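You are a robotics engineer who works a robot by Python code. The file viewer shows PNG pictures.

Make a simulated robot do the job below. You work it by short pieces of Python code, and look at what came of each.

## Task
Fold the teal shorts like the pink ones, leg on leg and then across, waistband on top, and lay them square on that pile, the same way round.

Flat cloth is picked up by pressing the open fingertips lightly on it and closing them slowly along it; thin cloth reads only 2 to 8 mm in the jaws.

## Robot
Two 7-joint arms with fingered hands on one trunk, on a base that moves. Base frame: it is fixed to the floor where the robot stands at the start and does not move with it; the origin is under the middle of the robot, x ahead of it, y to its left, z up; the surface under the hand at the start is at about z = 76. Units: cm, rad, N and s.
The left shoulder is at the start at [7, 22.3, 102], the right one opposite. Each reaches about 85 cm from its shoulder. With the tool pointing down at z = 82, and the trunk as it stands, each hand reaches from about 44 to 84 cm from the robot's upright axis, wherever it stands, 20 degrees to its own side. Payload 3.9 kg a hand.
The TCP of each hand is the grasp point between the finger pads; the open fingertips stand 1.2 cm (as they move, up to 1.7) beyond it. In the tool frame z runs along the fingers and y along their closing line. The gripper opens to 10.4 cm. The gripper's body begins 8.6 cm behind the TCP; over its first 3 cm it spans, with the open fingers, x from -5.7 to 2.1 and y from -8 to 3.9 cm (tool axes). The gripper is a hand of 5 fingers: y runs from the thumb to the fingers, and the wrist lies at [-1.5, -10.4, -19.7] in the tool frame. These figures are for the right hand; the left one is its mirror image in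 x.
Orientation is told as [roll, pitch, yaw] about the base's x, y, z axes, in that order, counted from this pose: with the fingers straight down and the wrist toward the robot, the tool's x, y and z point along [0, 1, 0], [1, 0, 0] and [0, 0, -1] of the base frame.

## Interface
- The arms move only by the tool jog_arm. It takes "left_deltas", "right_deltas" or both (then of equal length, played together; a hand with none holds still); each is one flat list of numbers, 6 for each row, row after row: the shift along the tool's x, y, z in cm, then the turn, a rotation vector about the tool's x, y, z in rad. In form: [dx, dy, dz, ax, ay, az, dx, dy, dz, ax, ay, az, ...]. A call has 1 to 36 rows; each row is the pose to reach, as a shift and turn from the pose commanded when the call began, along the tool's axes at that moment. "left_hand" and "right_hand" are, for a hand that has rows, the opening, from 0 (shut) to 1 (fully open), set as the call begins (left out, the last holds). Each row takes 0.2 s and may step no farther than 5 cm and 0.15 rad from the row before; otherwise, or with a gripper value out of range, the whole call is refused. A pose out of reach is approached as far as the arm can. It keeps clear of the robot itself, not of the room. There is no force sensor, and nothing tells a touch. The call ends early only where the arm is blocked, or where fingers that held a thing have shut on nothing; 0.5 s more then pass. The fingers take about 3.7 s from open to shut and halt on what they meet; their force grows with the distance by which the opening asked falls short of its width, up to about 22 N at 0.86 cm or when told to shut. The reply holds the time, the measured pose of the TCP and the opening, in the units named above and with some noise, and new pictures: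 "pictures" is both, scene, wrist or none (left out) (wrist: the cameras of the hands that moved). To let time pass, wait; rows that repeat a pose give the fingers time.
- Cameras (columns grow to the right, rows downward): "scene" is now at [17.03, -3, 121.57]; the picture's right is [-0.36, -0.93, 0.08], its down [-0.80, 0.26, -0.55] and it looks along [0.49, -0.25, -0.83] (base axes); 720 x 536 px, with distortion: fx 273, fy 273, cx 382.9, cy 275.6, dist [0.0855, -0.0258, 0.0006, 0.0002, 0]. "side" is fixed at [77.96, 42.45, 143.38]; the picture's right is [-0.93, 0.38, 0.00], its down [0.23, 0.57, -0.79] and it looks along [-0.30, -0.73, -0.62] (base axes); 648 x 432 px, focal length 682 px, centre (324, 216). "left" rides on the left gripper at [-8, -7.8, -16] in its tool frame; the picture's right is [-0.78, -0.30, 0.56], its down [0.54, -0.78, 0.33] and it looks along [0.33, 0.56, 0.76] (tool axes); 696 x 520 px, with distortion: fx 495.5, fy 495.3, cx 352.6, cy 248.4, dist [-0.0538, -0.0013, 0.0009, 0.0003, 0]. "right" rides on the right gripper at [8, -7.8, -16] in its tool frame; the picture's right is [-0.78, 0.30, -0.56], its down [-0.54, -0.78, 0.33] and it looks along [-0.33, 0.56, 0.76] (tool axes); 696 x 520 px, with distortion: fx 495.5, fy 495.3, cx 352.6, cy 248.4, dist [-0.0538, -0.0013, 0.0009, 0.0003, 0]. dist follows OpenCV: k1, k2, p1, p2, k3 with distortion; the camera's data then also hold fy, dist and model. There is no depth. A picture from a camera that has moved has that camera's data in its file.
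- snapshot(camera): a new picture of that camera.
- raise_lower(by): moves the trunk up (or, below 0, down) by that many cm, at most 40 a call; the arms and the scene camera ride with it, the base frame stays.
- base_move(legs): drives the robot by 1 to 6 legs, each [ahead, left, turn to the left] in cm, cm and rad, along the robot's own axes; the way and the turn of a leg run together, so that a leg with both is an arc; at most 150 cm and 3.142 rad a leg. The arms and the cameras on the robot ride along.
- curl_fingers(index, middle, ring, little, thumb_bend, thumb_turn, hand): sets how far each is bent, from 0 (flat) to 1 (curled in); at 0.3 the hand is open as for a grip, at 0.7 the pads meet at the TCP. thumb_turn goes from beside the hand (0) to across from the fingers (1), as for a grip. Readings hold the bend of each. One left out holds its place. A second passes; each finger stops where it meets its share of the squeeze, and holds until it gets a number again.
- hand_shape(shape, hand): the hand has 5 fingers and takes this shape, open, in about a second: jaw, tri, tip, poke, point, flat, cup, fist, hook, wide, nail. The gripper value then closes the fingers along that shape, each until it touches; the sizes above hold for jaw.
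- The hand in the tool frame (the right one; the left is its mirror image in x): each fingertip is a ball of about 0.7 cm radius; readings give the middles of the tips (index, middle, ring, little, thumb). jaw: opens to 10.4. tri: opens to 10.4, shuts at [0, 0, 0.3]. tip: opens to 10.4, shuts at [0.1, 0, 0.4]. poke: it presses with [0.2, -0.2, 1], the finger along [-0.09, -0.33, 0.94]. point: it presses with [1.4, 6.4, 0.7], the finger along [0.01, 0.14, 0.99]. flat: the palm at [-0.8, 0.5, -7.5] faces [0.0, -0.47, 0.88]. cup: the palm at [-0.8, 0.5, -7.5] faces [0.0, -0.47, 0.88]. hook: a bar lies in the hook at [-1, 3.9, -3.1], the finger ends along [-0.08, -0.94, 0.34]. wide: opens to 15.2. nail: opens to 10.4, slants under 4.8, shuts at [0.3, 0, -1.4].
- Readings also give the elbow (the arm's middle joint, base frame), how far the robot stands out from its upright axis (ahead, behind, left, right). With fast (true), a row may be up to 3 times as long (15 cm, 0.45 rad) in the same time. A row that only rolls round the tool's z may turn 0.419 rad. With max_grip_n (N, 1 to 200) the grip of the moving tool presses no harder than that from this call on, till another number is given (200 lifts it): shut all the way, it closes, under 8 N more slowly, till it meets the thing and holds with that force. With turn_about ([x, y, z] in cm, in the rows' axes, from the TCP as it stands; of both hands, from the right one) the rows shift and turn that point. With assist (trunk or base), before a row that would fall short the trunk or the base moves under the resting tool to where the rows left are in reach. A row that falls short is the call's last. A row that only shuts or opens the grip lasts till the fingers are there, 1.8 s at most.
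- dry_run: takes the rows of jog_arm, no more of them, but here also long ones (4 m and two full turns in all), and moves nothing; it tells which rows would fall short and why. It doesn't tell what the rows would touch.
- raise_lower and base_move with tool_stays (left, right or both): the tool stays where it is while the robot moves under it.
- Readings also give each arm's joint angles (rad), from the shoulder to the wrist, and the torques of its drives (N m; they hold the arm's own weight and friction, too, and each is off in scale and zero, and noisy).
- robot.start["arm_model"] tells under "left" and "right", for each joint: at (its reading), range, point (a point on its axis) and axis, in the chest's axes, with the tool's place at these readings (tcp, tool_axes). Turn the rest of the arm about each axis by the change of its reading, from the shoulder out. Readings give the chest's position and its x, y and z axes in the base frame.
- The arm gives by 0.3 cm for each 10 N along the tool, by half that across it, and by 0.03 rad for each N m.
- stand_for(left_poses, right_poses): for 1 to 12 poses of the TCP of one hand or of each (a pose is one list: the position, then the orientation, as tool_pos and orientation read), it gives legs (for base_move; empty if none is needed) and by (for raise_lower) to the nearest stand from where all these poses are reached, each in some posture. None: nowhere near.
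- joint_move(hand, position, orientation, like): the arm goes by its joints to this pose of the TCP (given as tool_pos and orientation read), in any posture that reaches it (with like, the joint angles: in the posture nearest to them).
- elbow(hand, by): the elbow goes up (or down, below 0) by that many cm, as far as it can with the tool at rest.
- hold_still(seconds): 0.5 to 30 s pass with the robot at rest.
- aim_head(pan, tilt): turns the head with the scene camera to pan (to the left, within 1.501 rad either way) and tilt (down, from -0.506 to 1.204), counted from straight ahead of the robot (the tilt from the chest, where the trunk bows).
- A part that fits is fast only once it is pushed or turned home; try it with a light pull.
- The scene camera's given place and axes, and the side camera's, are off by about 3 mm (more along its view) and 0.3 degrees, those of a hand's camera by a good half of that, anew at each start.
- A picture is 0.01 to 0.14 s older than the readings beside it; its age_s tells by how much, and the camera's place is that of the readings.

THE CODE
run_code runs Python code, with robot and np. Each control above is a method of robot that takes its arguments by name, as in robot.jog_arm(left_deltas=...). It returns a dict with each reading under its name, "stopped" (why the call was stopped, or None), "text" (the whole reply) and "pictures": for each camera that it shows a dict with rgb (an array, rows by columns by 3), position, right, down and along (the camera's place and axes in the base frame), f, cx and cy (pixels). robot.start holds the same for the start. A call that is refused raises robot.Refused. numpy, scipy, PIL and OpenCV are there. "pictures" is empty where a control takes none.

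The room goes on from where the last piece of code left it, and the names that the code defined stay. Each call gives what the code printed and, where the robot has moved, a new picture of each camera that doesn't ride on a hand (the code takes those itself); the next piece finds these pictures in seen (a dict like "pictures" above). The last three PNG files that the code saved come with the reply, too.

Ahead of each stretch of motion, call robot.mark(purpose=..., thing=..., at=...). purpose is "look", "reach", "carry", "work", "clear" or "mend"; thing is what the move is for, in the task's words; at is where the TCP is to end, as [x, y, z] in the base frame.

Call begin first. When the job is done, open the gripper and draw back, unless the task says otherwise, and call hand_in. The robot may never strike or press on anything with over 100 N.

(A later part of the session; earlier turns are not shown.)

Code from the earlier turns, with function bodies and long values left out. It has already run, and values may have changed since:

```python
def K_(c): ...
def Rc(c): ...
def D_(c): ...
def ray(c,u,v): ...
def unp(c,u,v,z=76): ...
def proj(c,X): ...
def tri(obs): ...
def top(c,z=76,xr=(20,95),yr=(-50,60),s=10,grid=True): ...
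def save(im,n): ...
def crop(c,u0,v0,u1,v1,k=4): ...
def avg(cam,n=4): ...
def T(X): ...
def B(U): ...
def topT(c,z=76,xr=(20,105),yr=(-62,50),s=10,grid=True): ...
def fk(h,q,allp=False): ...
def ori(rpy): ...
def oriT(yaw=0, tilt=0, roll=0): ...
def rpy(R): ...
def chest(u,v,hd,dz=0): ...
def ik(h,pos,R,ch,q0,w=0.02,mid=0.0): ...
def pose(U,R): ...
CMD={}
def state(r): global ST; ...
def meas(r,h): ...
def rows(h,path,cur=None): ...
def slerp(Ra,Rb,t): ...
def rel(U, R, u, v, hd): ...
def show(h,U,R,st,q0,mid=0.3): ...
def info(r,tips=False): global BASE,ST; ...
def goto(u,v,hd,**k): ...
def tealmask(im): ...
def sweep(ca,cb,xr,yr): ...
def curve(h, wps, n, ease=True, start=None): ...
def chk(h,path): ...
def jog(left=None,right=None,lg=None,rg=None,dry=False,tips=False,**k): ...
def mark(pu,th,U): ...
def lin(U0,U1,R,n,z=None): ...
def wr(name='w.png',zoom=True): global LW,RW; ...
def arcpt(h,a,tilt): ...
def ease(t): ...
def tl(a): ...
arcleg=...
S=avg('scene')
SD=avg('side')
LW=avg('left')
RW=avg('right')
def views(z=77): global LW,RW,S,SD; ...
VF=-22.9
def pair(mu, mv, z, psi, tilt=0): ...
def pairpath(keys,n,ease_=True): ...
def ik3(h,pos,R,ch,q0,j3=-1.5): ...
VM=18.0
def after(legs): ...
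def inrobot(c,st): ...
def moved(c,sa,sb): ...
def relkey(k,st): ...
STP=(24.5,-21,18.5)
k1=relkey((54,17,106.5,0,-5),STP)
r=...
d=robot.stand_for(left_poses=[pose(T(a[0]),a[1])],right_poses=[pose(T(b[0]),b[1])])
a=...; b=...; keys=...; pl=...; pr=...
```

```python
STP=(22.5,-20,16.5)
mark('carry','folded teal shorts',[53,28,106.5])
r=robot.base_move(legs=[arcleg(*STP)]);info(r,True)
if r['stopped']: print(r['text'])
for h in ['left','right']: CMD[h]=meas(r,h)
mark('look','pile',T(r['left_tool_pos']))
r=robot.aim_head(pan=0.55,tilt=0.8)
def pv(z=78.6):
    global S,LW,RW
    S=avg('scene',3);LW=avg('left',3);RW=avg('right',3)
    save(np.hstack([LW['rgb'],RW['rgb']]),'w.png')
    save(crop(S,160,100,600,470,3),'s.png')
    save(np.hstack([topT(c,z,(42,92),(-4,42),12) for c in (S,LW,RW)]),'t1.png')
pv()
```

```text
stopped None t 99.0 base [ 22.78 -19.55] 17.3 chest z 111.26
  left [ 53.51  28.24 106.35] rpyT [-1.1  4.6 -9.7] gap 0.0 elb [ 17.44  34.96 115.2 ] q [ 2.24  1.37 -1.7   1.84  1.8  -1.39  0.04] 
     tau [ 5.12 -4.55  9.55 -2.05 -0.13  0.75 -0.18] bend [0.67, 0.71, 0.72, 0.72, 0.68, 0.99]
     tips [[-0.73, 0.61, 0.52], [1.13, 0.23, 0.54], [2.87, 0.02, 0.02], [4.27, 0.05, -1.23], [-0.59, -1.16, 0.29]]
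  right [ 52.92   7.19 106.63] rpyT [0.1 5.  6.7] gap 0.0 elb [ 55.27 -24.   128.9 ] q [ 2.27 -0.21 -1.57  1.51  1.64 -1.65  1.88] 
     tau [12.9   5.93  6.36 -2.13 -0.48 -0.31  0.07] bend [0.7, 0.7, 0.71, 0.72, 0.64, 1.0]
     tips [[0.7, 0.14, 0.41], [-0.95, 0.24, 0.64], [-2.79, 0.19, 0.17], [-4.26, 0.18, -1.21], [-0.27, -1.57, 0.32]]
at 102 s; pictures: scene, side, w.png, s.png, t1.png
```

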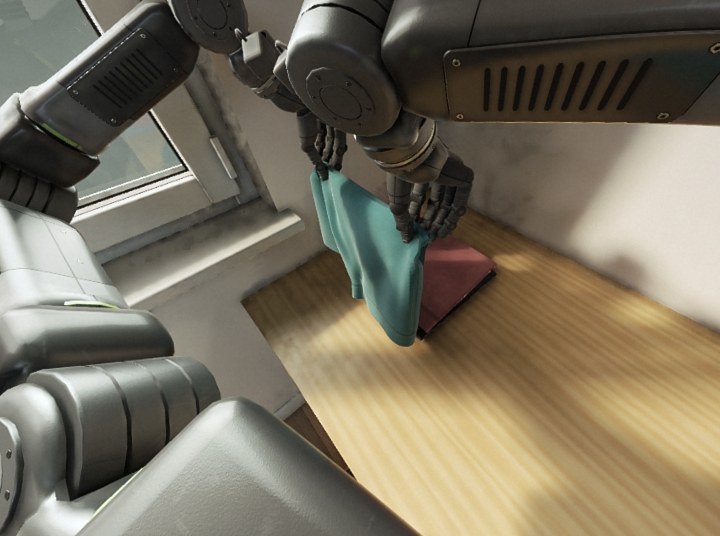

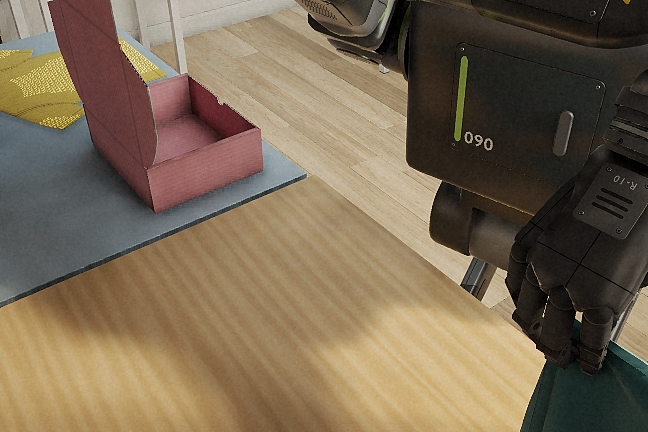

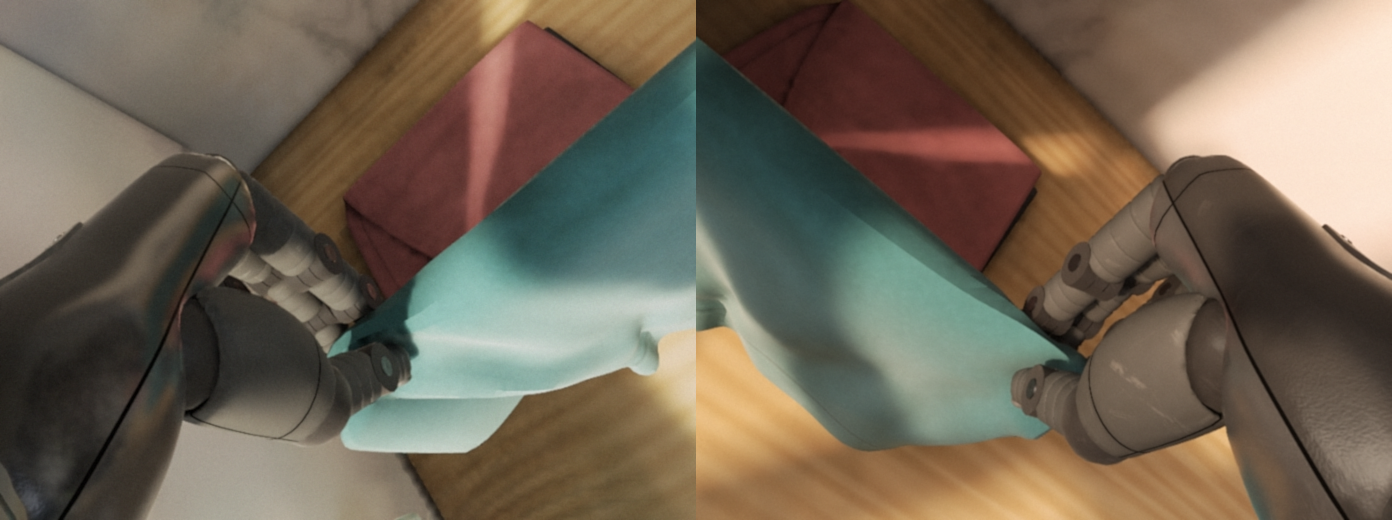

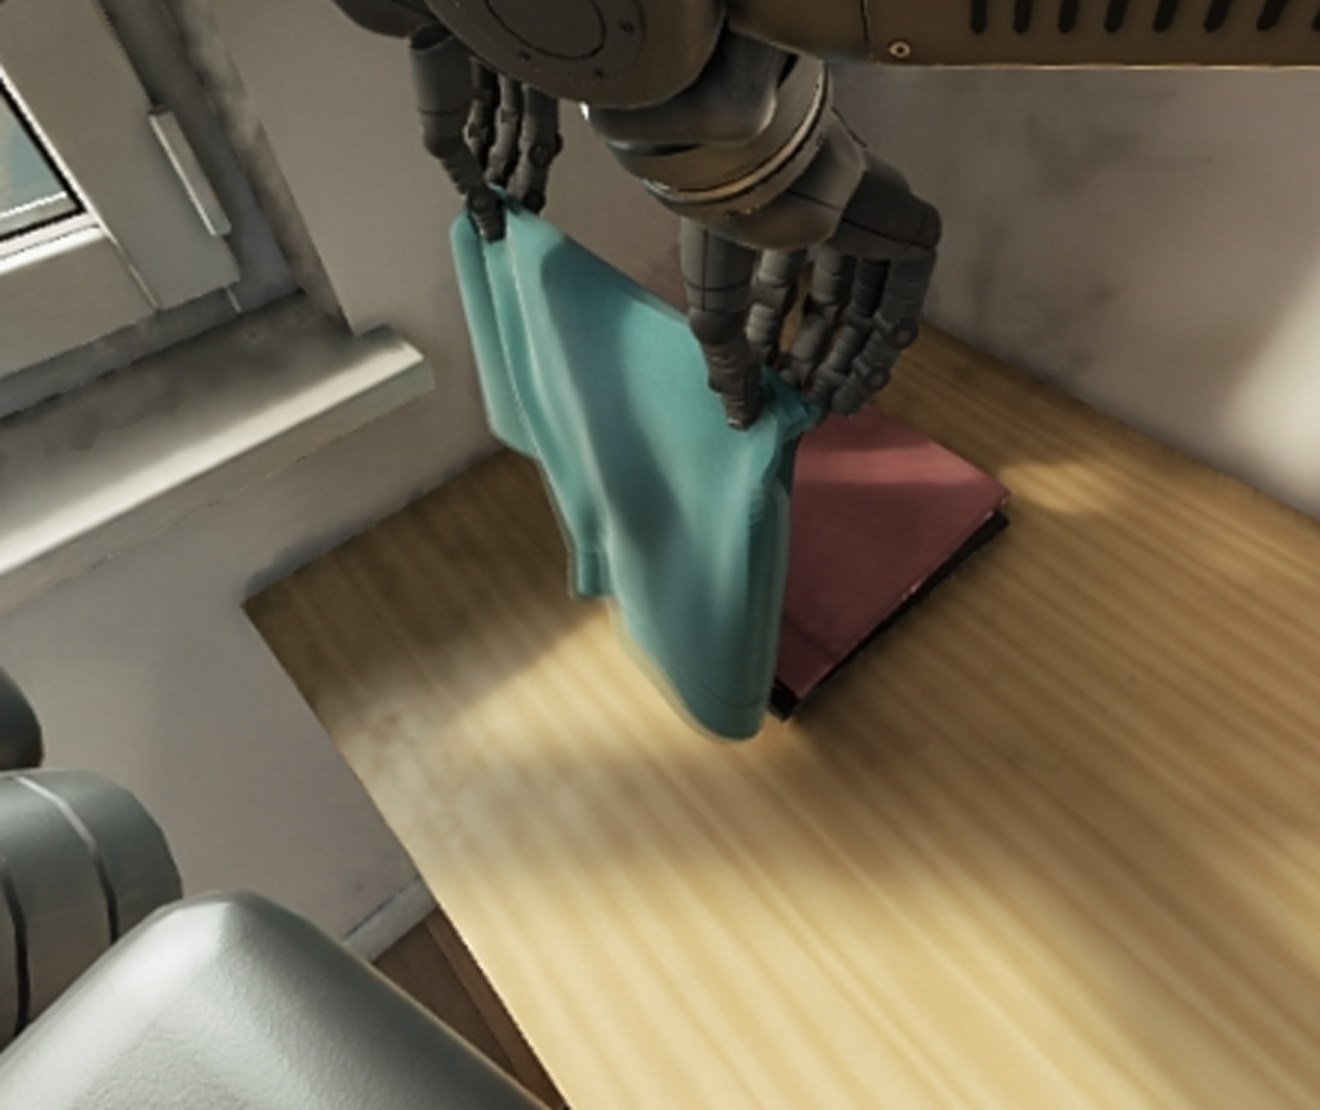

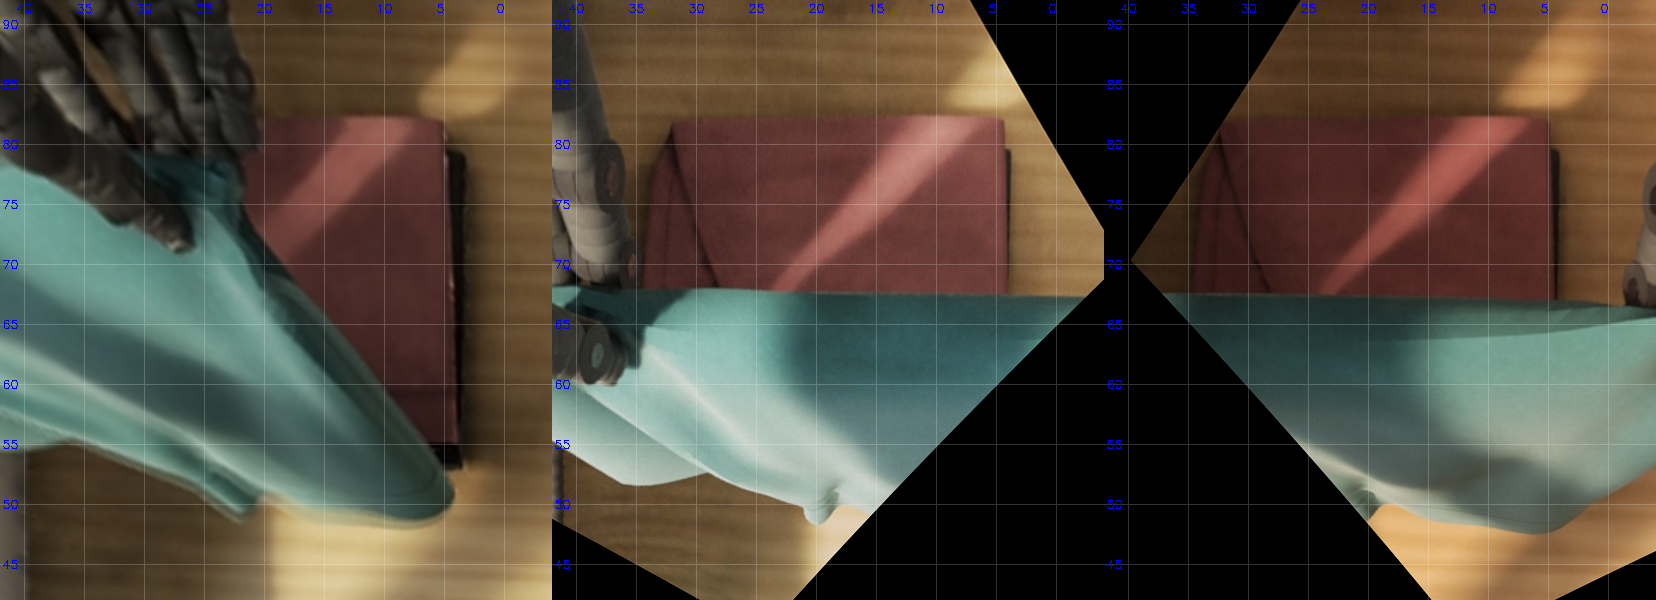

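```python
S=avg('scene',1);LW=avg('left',1);RW=avg('right',1)
save(crop(S,290,150,470,370,5),'s.png')
save(np.hstack([crop(LW,320,280,696,480,2),crop(RW,0,280,376,480,2)]),'w.png')
print('waist corner',*[ (T(x) if i==0 else x) for i,x in enumerate(tri([(S,354,298),(LW,646,374),(RW,8,328)]))])
print('hem corner',*[ (T(x) if i==0 else x) for i,x in enumerate(tri([(S,325,245),(LW,467,452)]))])
print('centre fold bottom',*[ (T(x) if i==0 else x) for i,x in enumerate(tri([(S,407,346),(RW,165,448)]))])
```

```text
waist corner [48.6  20.09 80.59] [array([0.3, 0.4]), array([ 1.9, -5.8]), array([-8.5, -1.4])]
hem corner [50.75 33.32 86.65] [array([-1. ,  0.3]), array([-0.8, -3.6])]
centre fold bottom [48.62  4.45 79.93] [array([-4.5,  1.4]), array([11.1, -6.4])]
at 102 s; pictures: s.png, w.png
```

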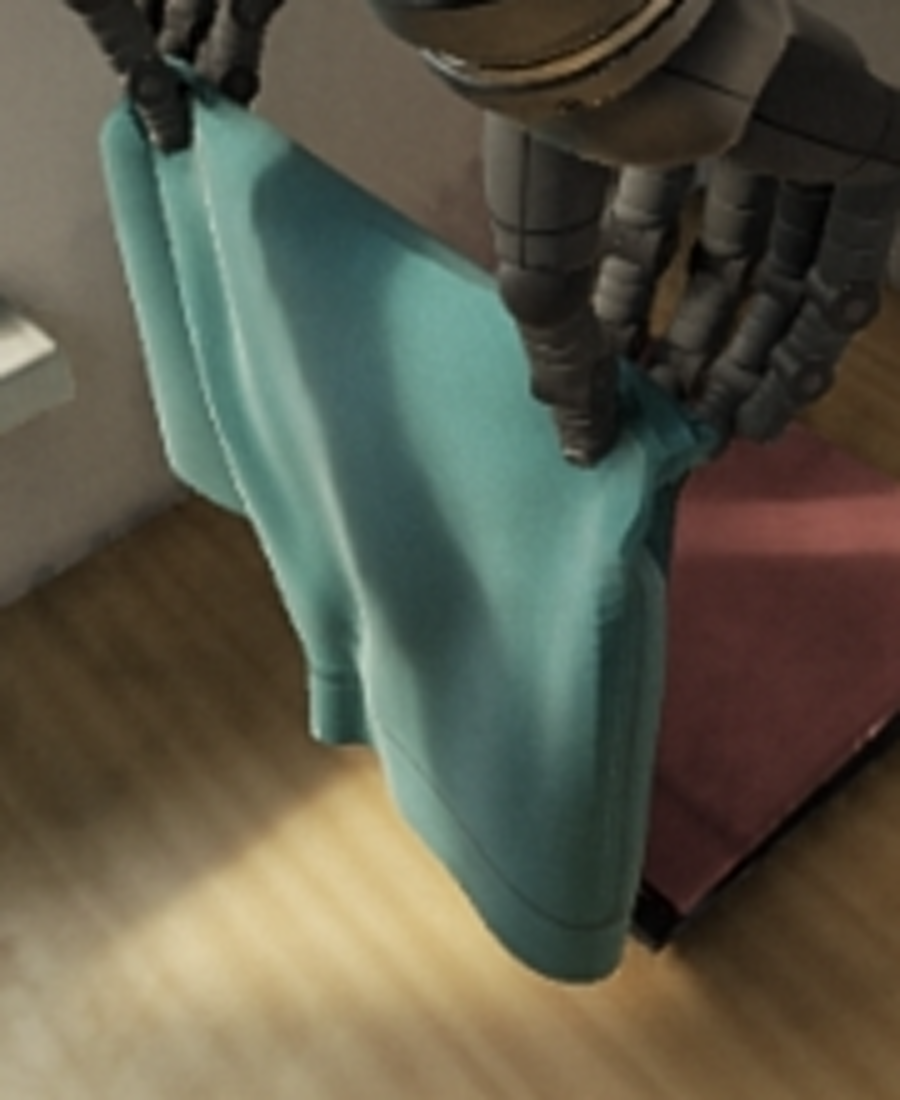

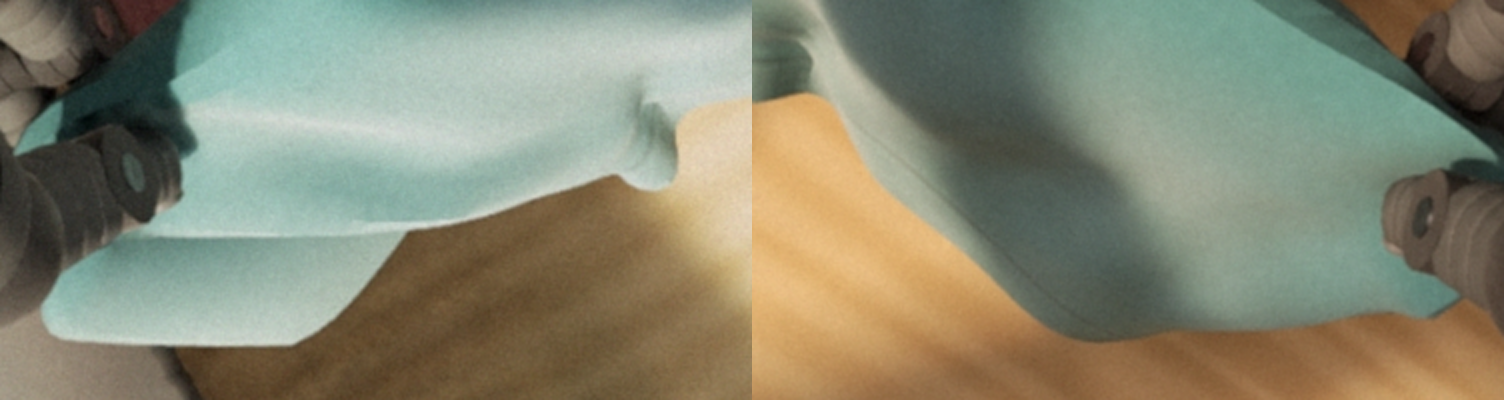

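```python
VM=18.1
keys=[(53.2,17.7,106.5,-1.5,-5),(56.3,VM,104.6,0,-6),(59.3,VM,101.3,0,-8),(63,VM,96.8,0,-10)]
pl,pr=pairpath(keys,14);jog(pl,pr,dry=True)
mark('carry','folded teal shorts',[80,28.5,82])
r=jog(pl,pr,tips=True)
pv()
save(crop(S,290,150,540,390,5),'s.png')
```

```text
[array([1.83, 0.01]), array([1.83, 0.01])] every row is in reach
left 
stopped None t 105.6 base [ 22.78 -19.55] 17.3 chest z 111.37
  left [62.91 28.54 96.89] rpyT [-1.1  9.8 -8. ] gap 0.0 elb [ 26.15  34.27 116.1 ] q [ 2.01  1.11 -1.82  1.6   1.72 -1.16  0.04] 
     tau [ 7.37 -1.56  9.94 -1.48 -0.05  0.68 -0.1 ] bend [0.67, 0.71, 0.72, 0.72, 0.68, 0.99]
     tips [[-0.73, 0.61, 0.52], [1.13, 0.23, 0.54], [2.87, 0.02, 0.02], [4.27, 0.05, -1.23], [-0.59, -1.16, 0.29]]
  right [62.91  7.62 96.89] rpyT [1.5 9.7 8.2] gap 0.0 elb [ 61.49 -25.49 118.2 ] q [ 1.89 -0.11 -1.6   1.41  1.32 -1.58  1.68] 
     tau [15.84  1.51  6.77 -0.8  -0.57 -0.03  0.01] bend [0.71, 0.7, 0.71, 0.72, 0.64, 1.0]
     tips [[0.7, 0.14, 0.41], [-0.95, 0.24, 0.64], [-2.79, 0.19, 0.17], [-4.26, 0.18, -1.21], [-0.27, -1.57, 0.32]]
at 107 s; pictures: scene, side, w.png, t1.png, s.png
```

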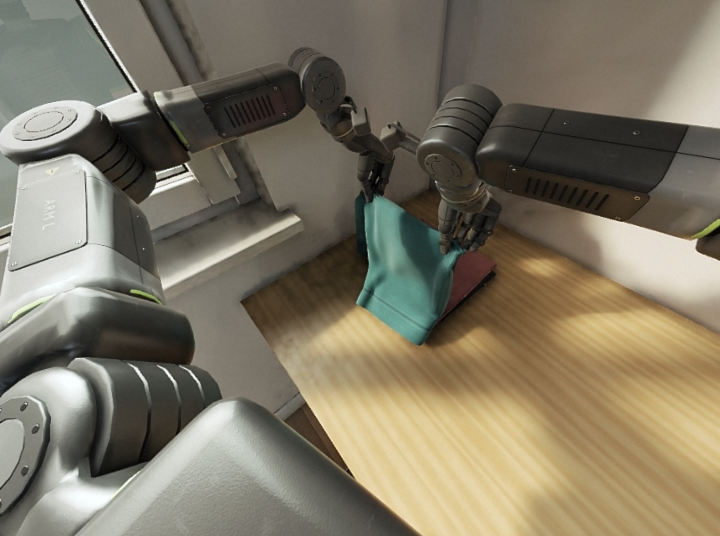

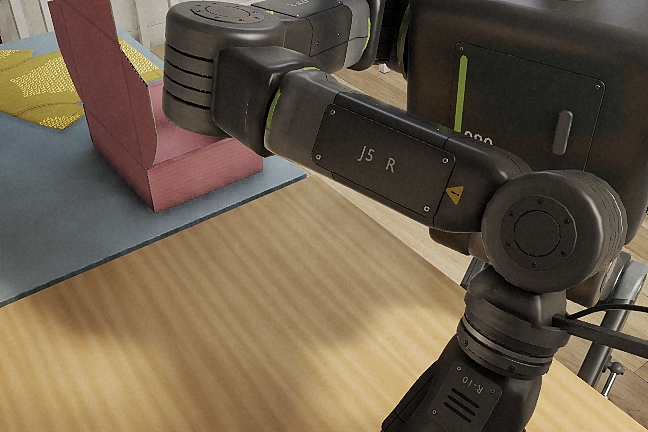

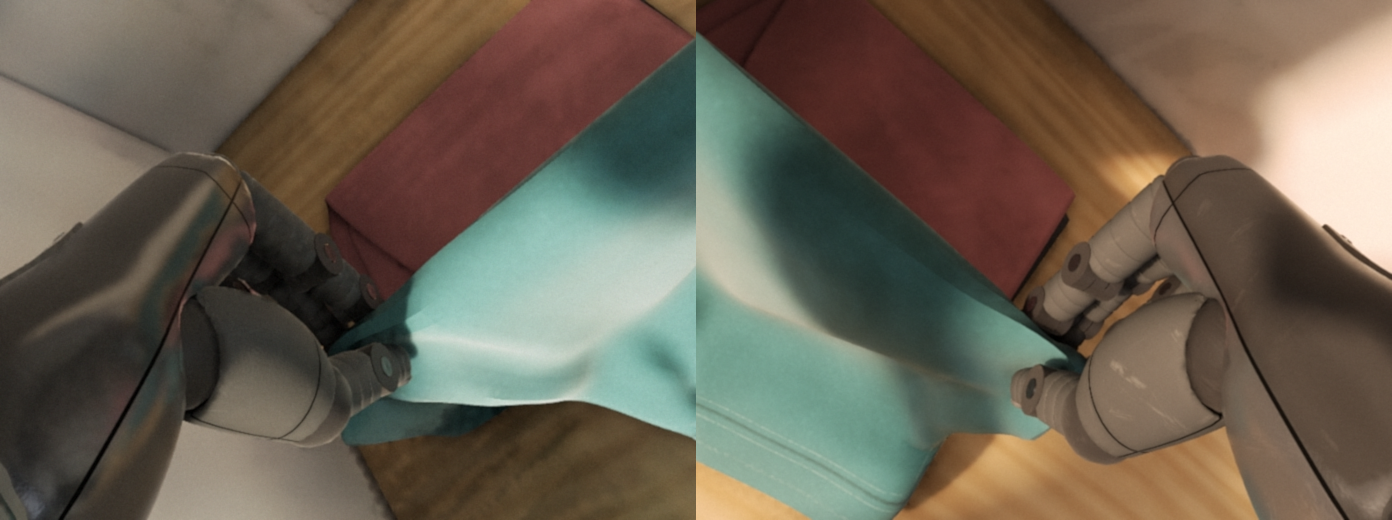

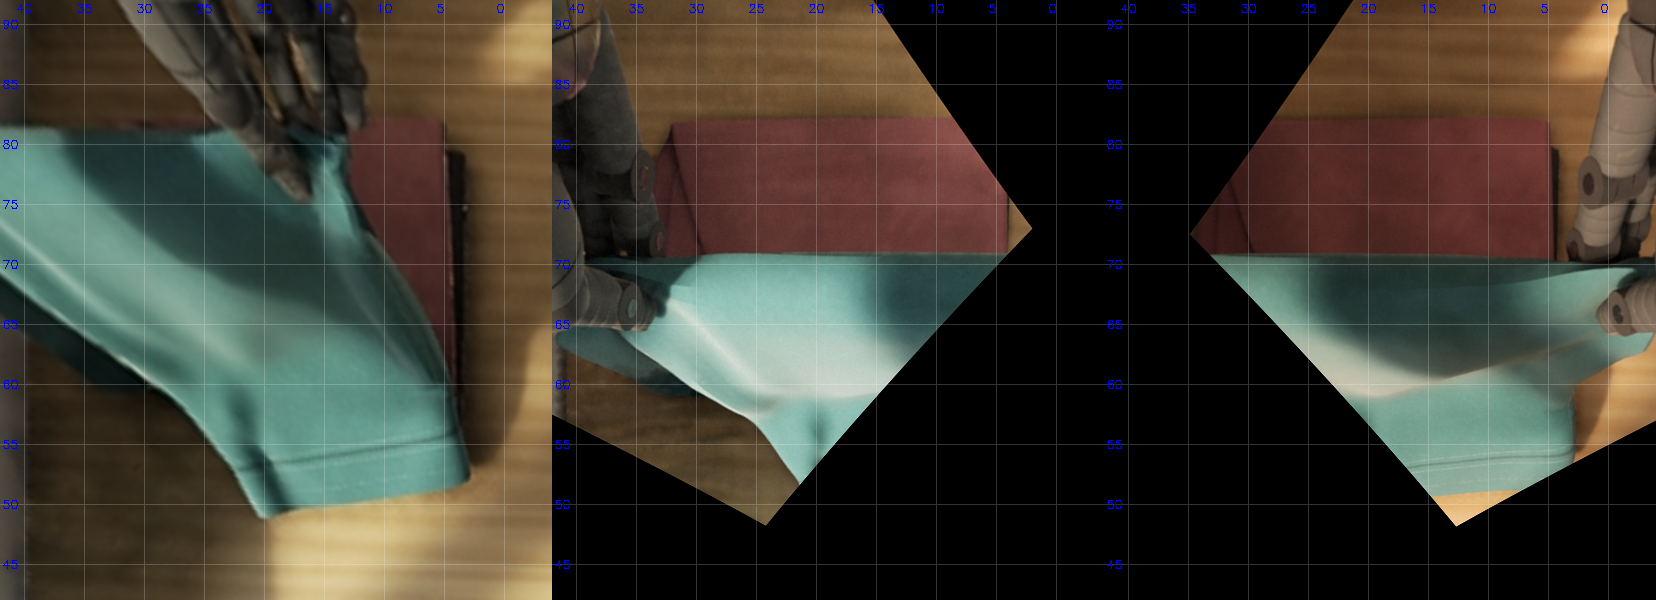

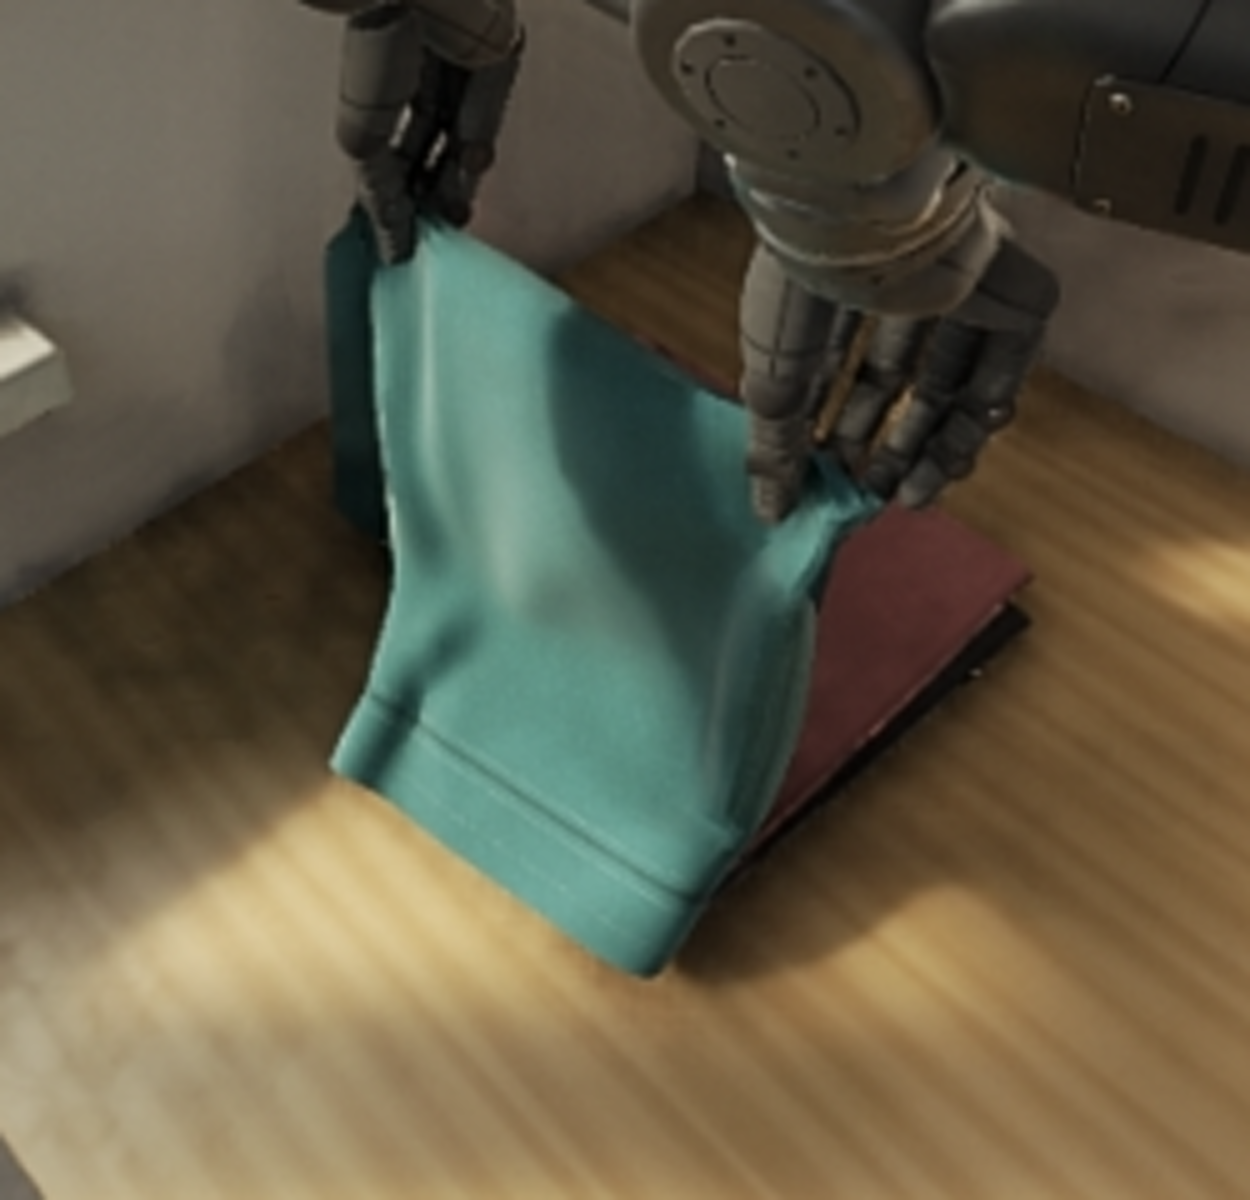

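```python
keys=[(63,VM,96.8,0,-10),(67,18.4,94.6,0,-12),(72,18.5,90.3,0,-14),(77,18.4,85,0,-15)]
pl,pr=pairpath(keys,14);jog(pl,pr,dry=True)
r=jog(pl,pr,tips=True)
pv(79.5)
save(crop(S,320,170,550,370,6),'s.png')
```

```text
[array([2.36, 0.01]), array([2.36, 0.01])] every row is in reach
left 
stopped None t 110.1 base [ 22.78 -19.55] 17.3 chest z 111.17
  left [76.99 28.81 85.02] rpyT [-2.  14.6 -8.1] gap 0.0 elb [ 42.32  26.51 110.8 ] q [ 1.68  0.58 -1.78  0.79  1.85 -1.06 -0.27] 
     tau [12.17  1.19  6.36 -1.27  0.04  0.7  -0.04] bend [0.67, 0.71, 0.72, 0.72, 0.68, 0.99]
     tips [[-0.73, 0.61, 0.52], [1.13, 0.14, 0.42], [2.87, 0.02, 0.02], [4.27, 0.05, -1.23], [-0.59, -1.16, 0.29]]
  right [76.96  8.   85.04] rpyT [ 2.2 15.   8.1] gap 0.0 elb [ 61.29 -23.48 109.  ] q [ 1.61 -0.17 -1.62  0.8   1.22 -1.32  1.21] 
     tau [19.16 -0.41  4.98  0.26 -0.44  0.14  0.03] bend [0.71, 0.7, 0.71, 0.72, 0.64, 1.0]
     tips [[0.7, 0.14, 0.41], [-0.95, 0.24, 0.64], [-2.79, 0.19, 0.17], [-4.26, 0.18, -1.21], [-0.27, -1.57, 0.32]]
at 110 s; pictures: scene, side, w.png, t1.png, s.png
```

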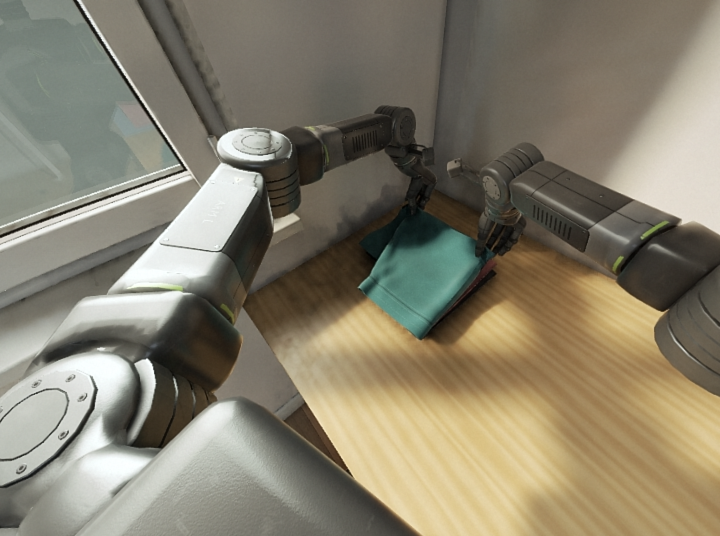

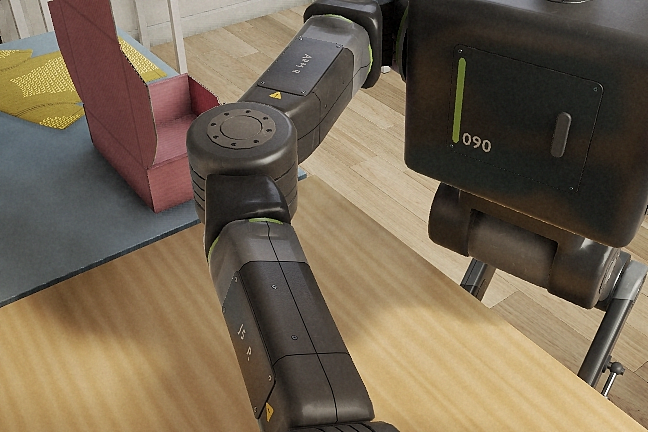

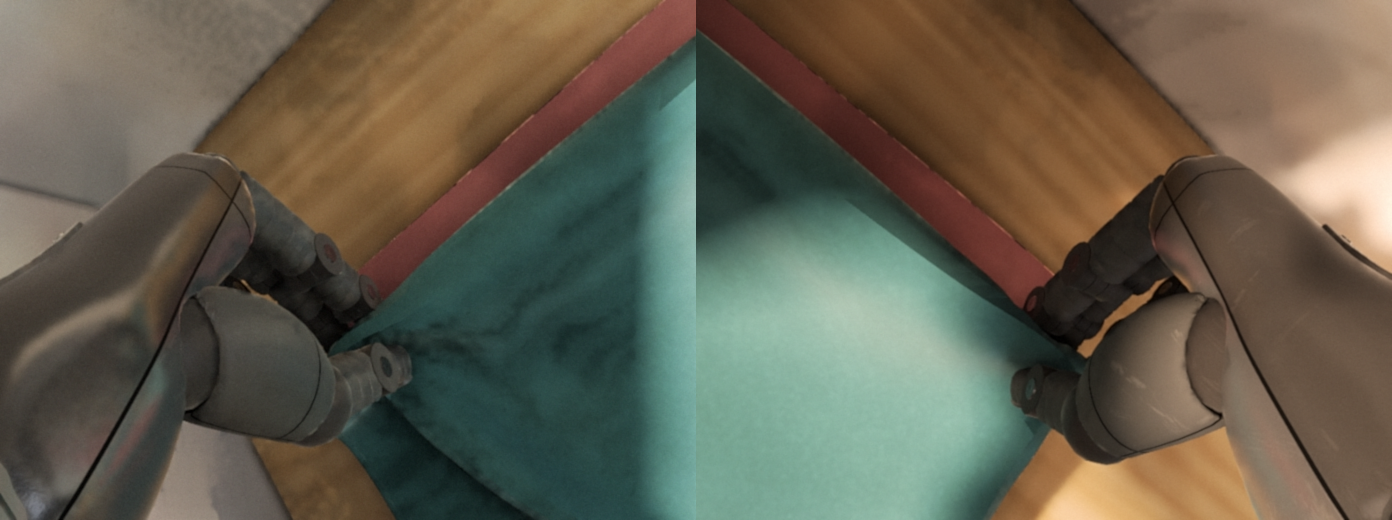

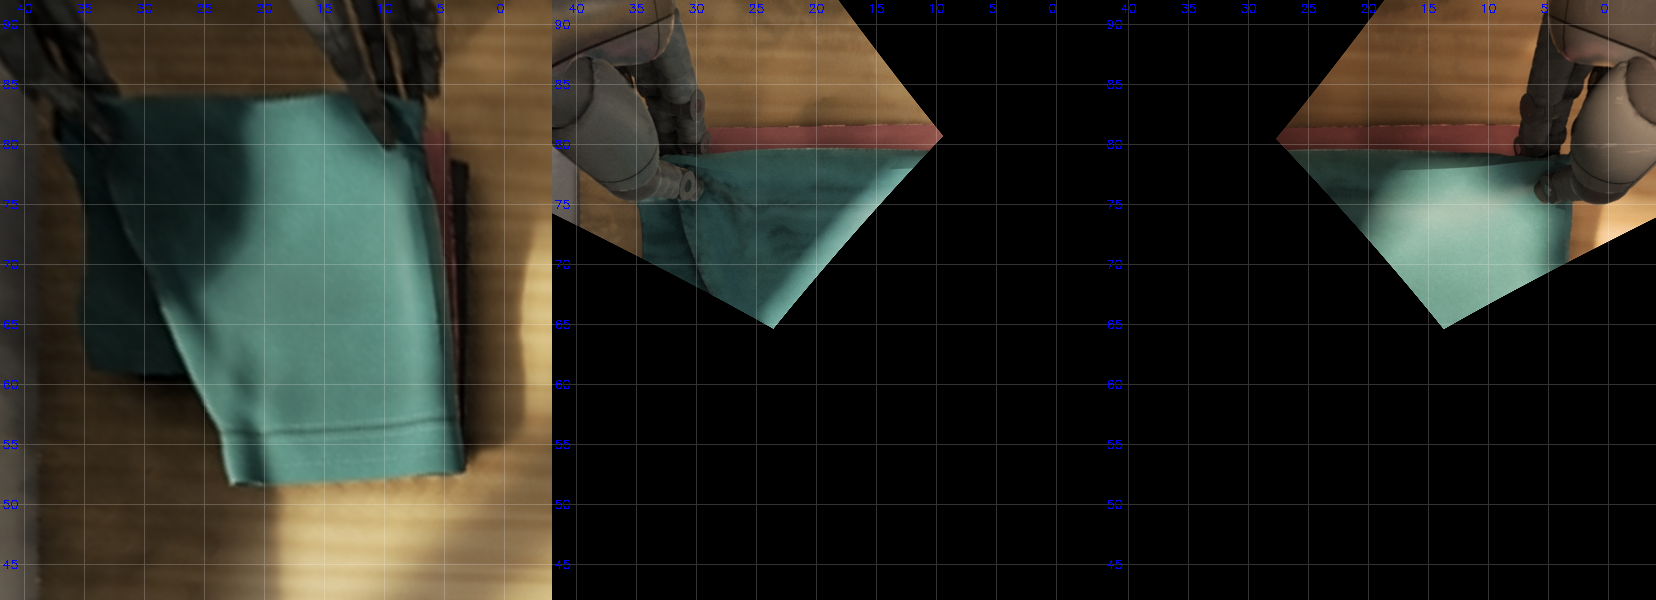

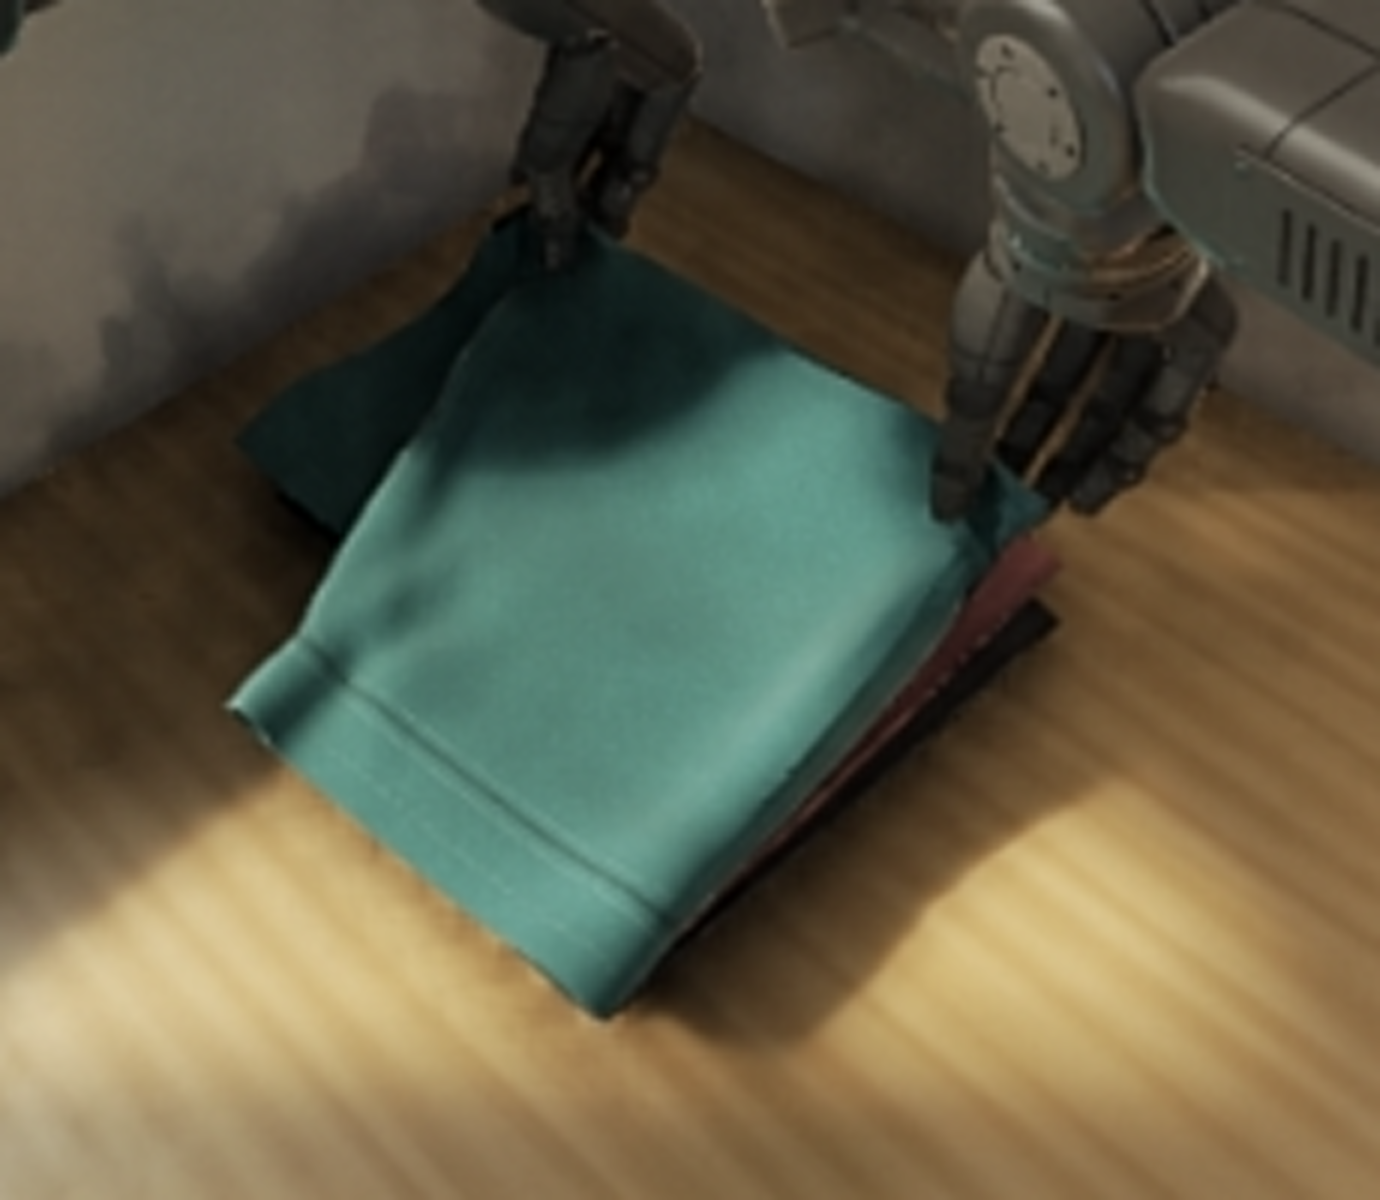

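```python
keys=[(77,18.4,85,0,-15),(79,18.3,82.3,0,-15),(80.3,18.2,80.9,0,-14)]
pl,pr=pairpath(keys,9);jog(pl,pr,dry=True)
d=robot.dry_run(left_deltas=rows('left',pl),right_deltas=rows('right',pr))
if 'every row' in d['text']:
    r=jog(pl,pr,tips=True)
    pv(79.8)
    save(crop(S,320,170,550,370,6),'s.png')
```

```text
[array([1.04, 0.01]), array([1.04, 0.01])] every row is in reach
left 
stopped None t 112.6 base [ 22.78 -19.55] 17.3 chest z 111.18
  left [80.34 28.64 81.  ] rpyT [-1.9 13.9 -8.2] gap 0.0 elb [ 47.23  20.29 107.1 ] q [ 1.56  0.34 -1.7   0.33  1.91 -1.07 -0.51] 
     tau [12.97  1.03  4.07 -1.45  0.19  0.82 -0.2 ] bend [0.67, 0.71, 0.72, 0.72, 0.68, 0.99]
     tips [[-0.73, 0.61, 0.52], [1.07, 0.23, 0.5], [2.87, 0.02, 0.02], [4.27, 0.05, -1.23], [-0.59, -1.16, 0.29]]
  right [80.22  7.74 81.05] rpyT [ 1.9 14.1  8.1] gap 0.0 elb [ 59.43 -21.04 106.6 ] q [ 1.53 -0.26 -1.62  0.52  1.19 -1.2   1.05] 
     tau [17.65 -0.66  2.21  0.21 -0.49  0.09 -0.05] bend [0.7, 0.7, 0.71, 0.72, 0.64, 1.0]
     tips [[0.7, 0.14, 0.41], [-0.95, 0.24, 0.64], [-2.86, 0.18, 0.11], [-4.26, 0.18, -1.21], [-0.27, -1.57, 0.32]]
at 113 s; pictures: scene, side, w.png, t1.png, s.png
```

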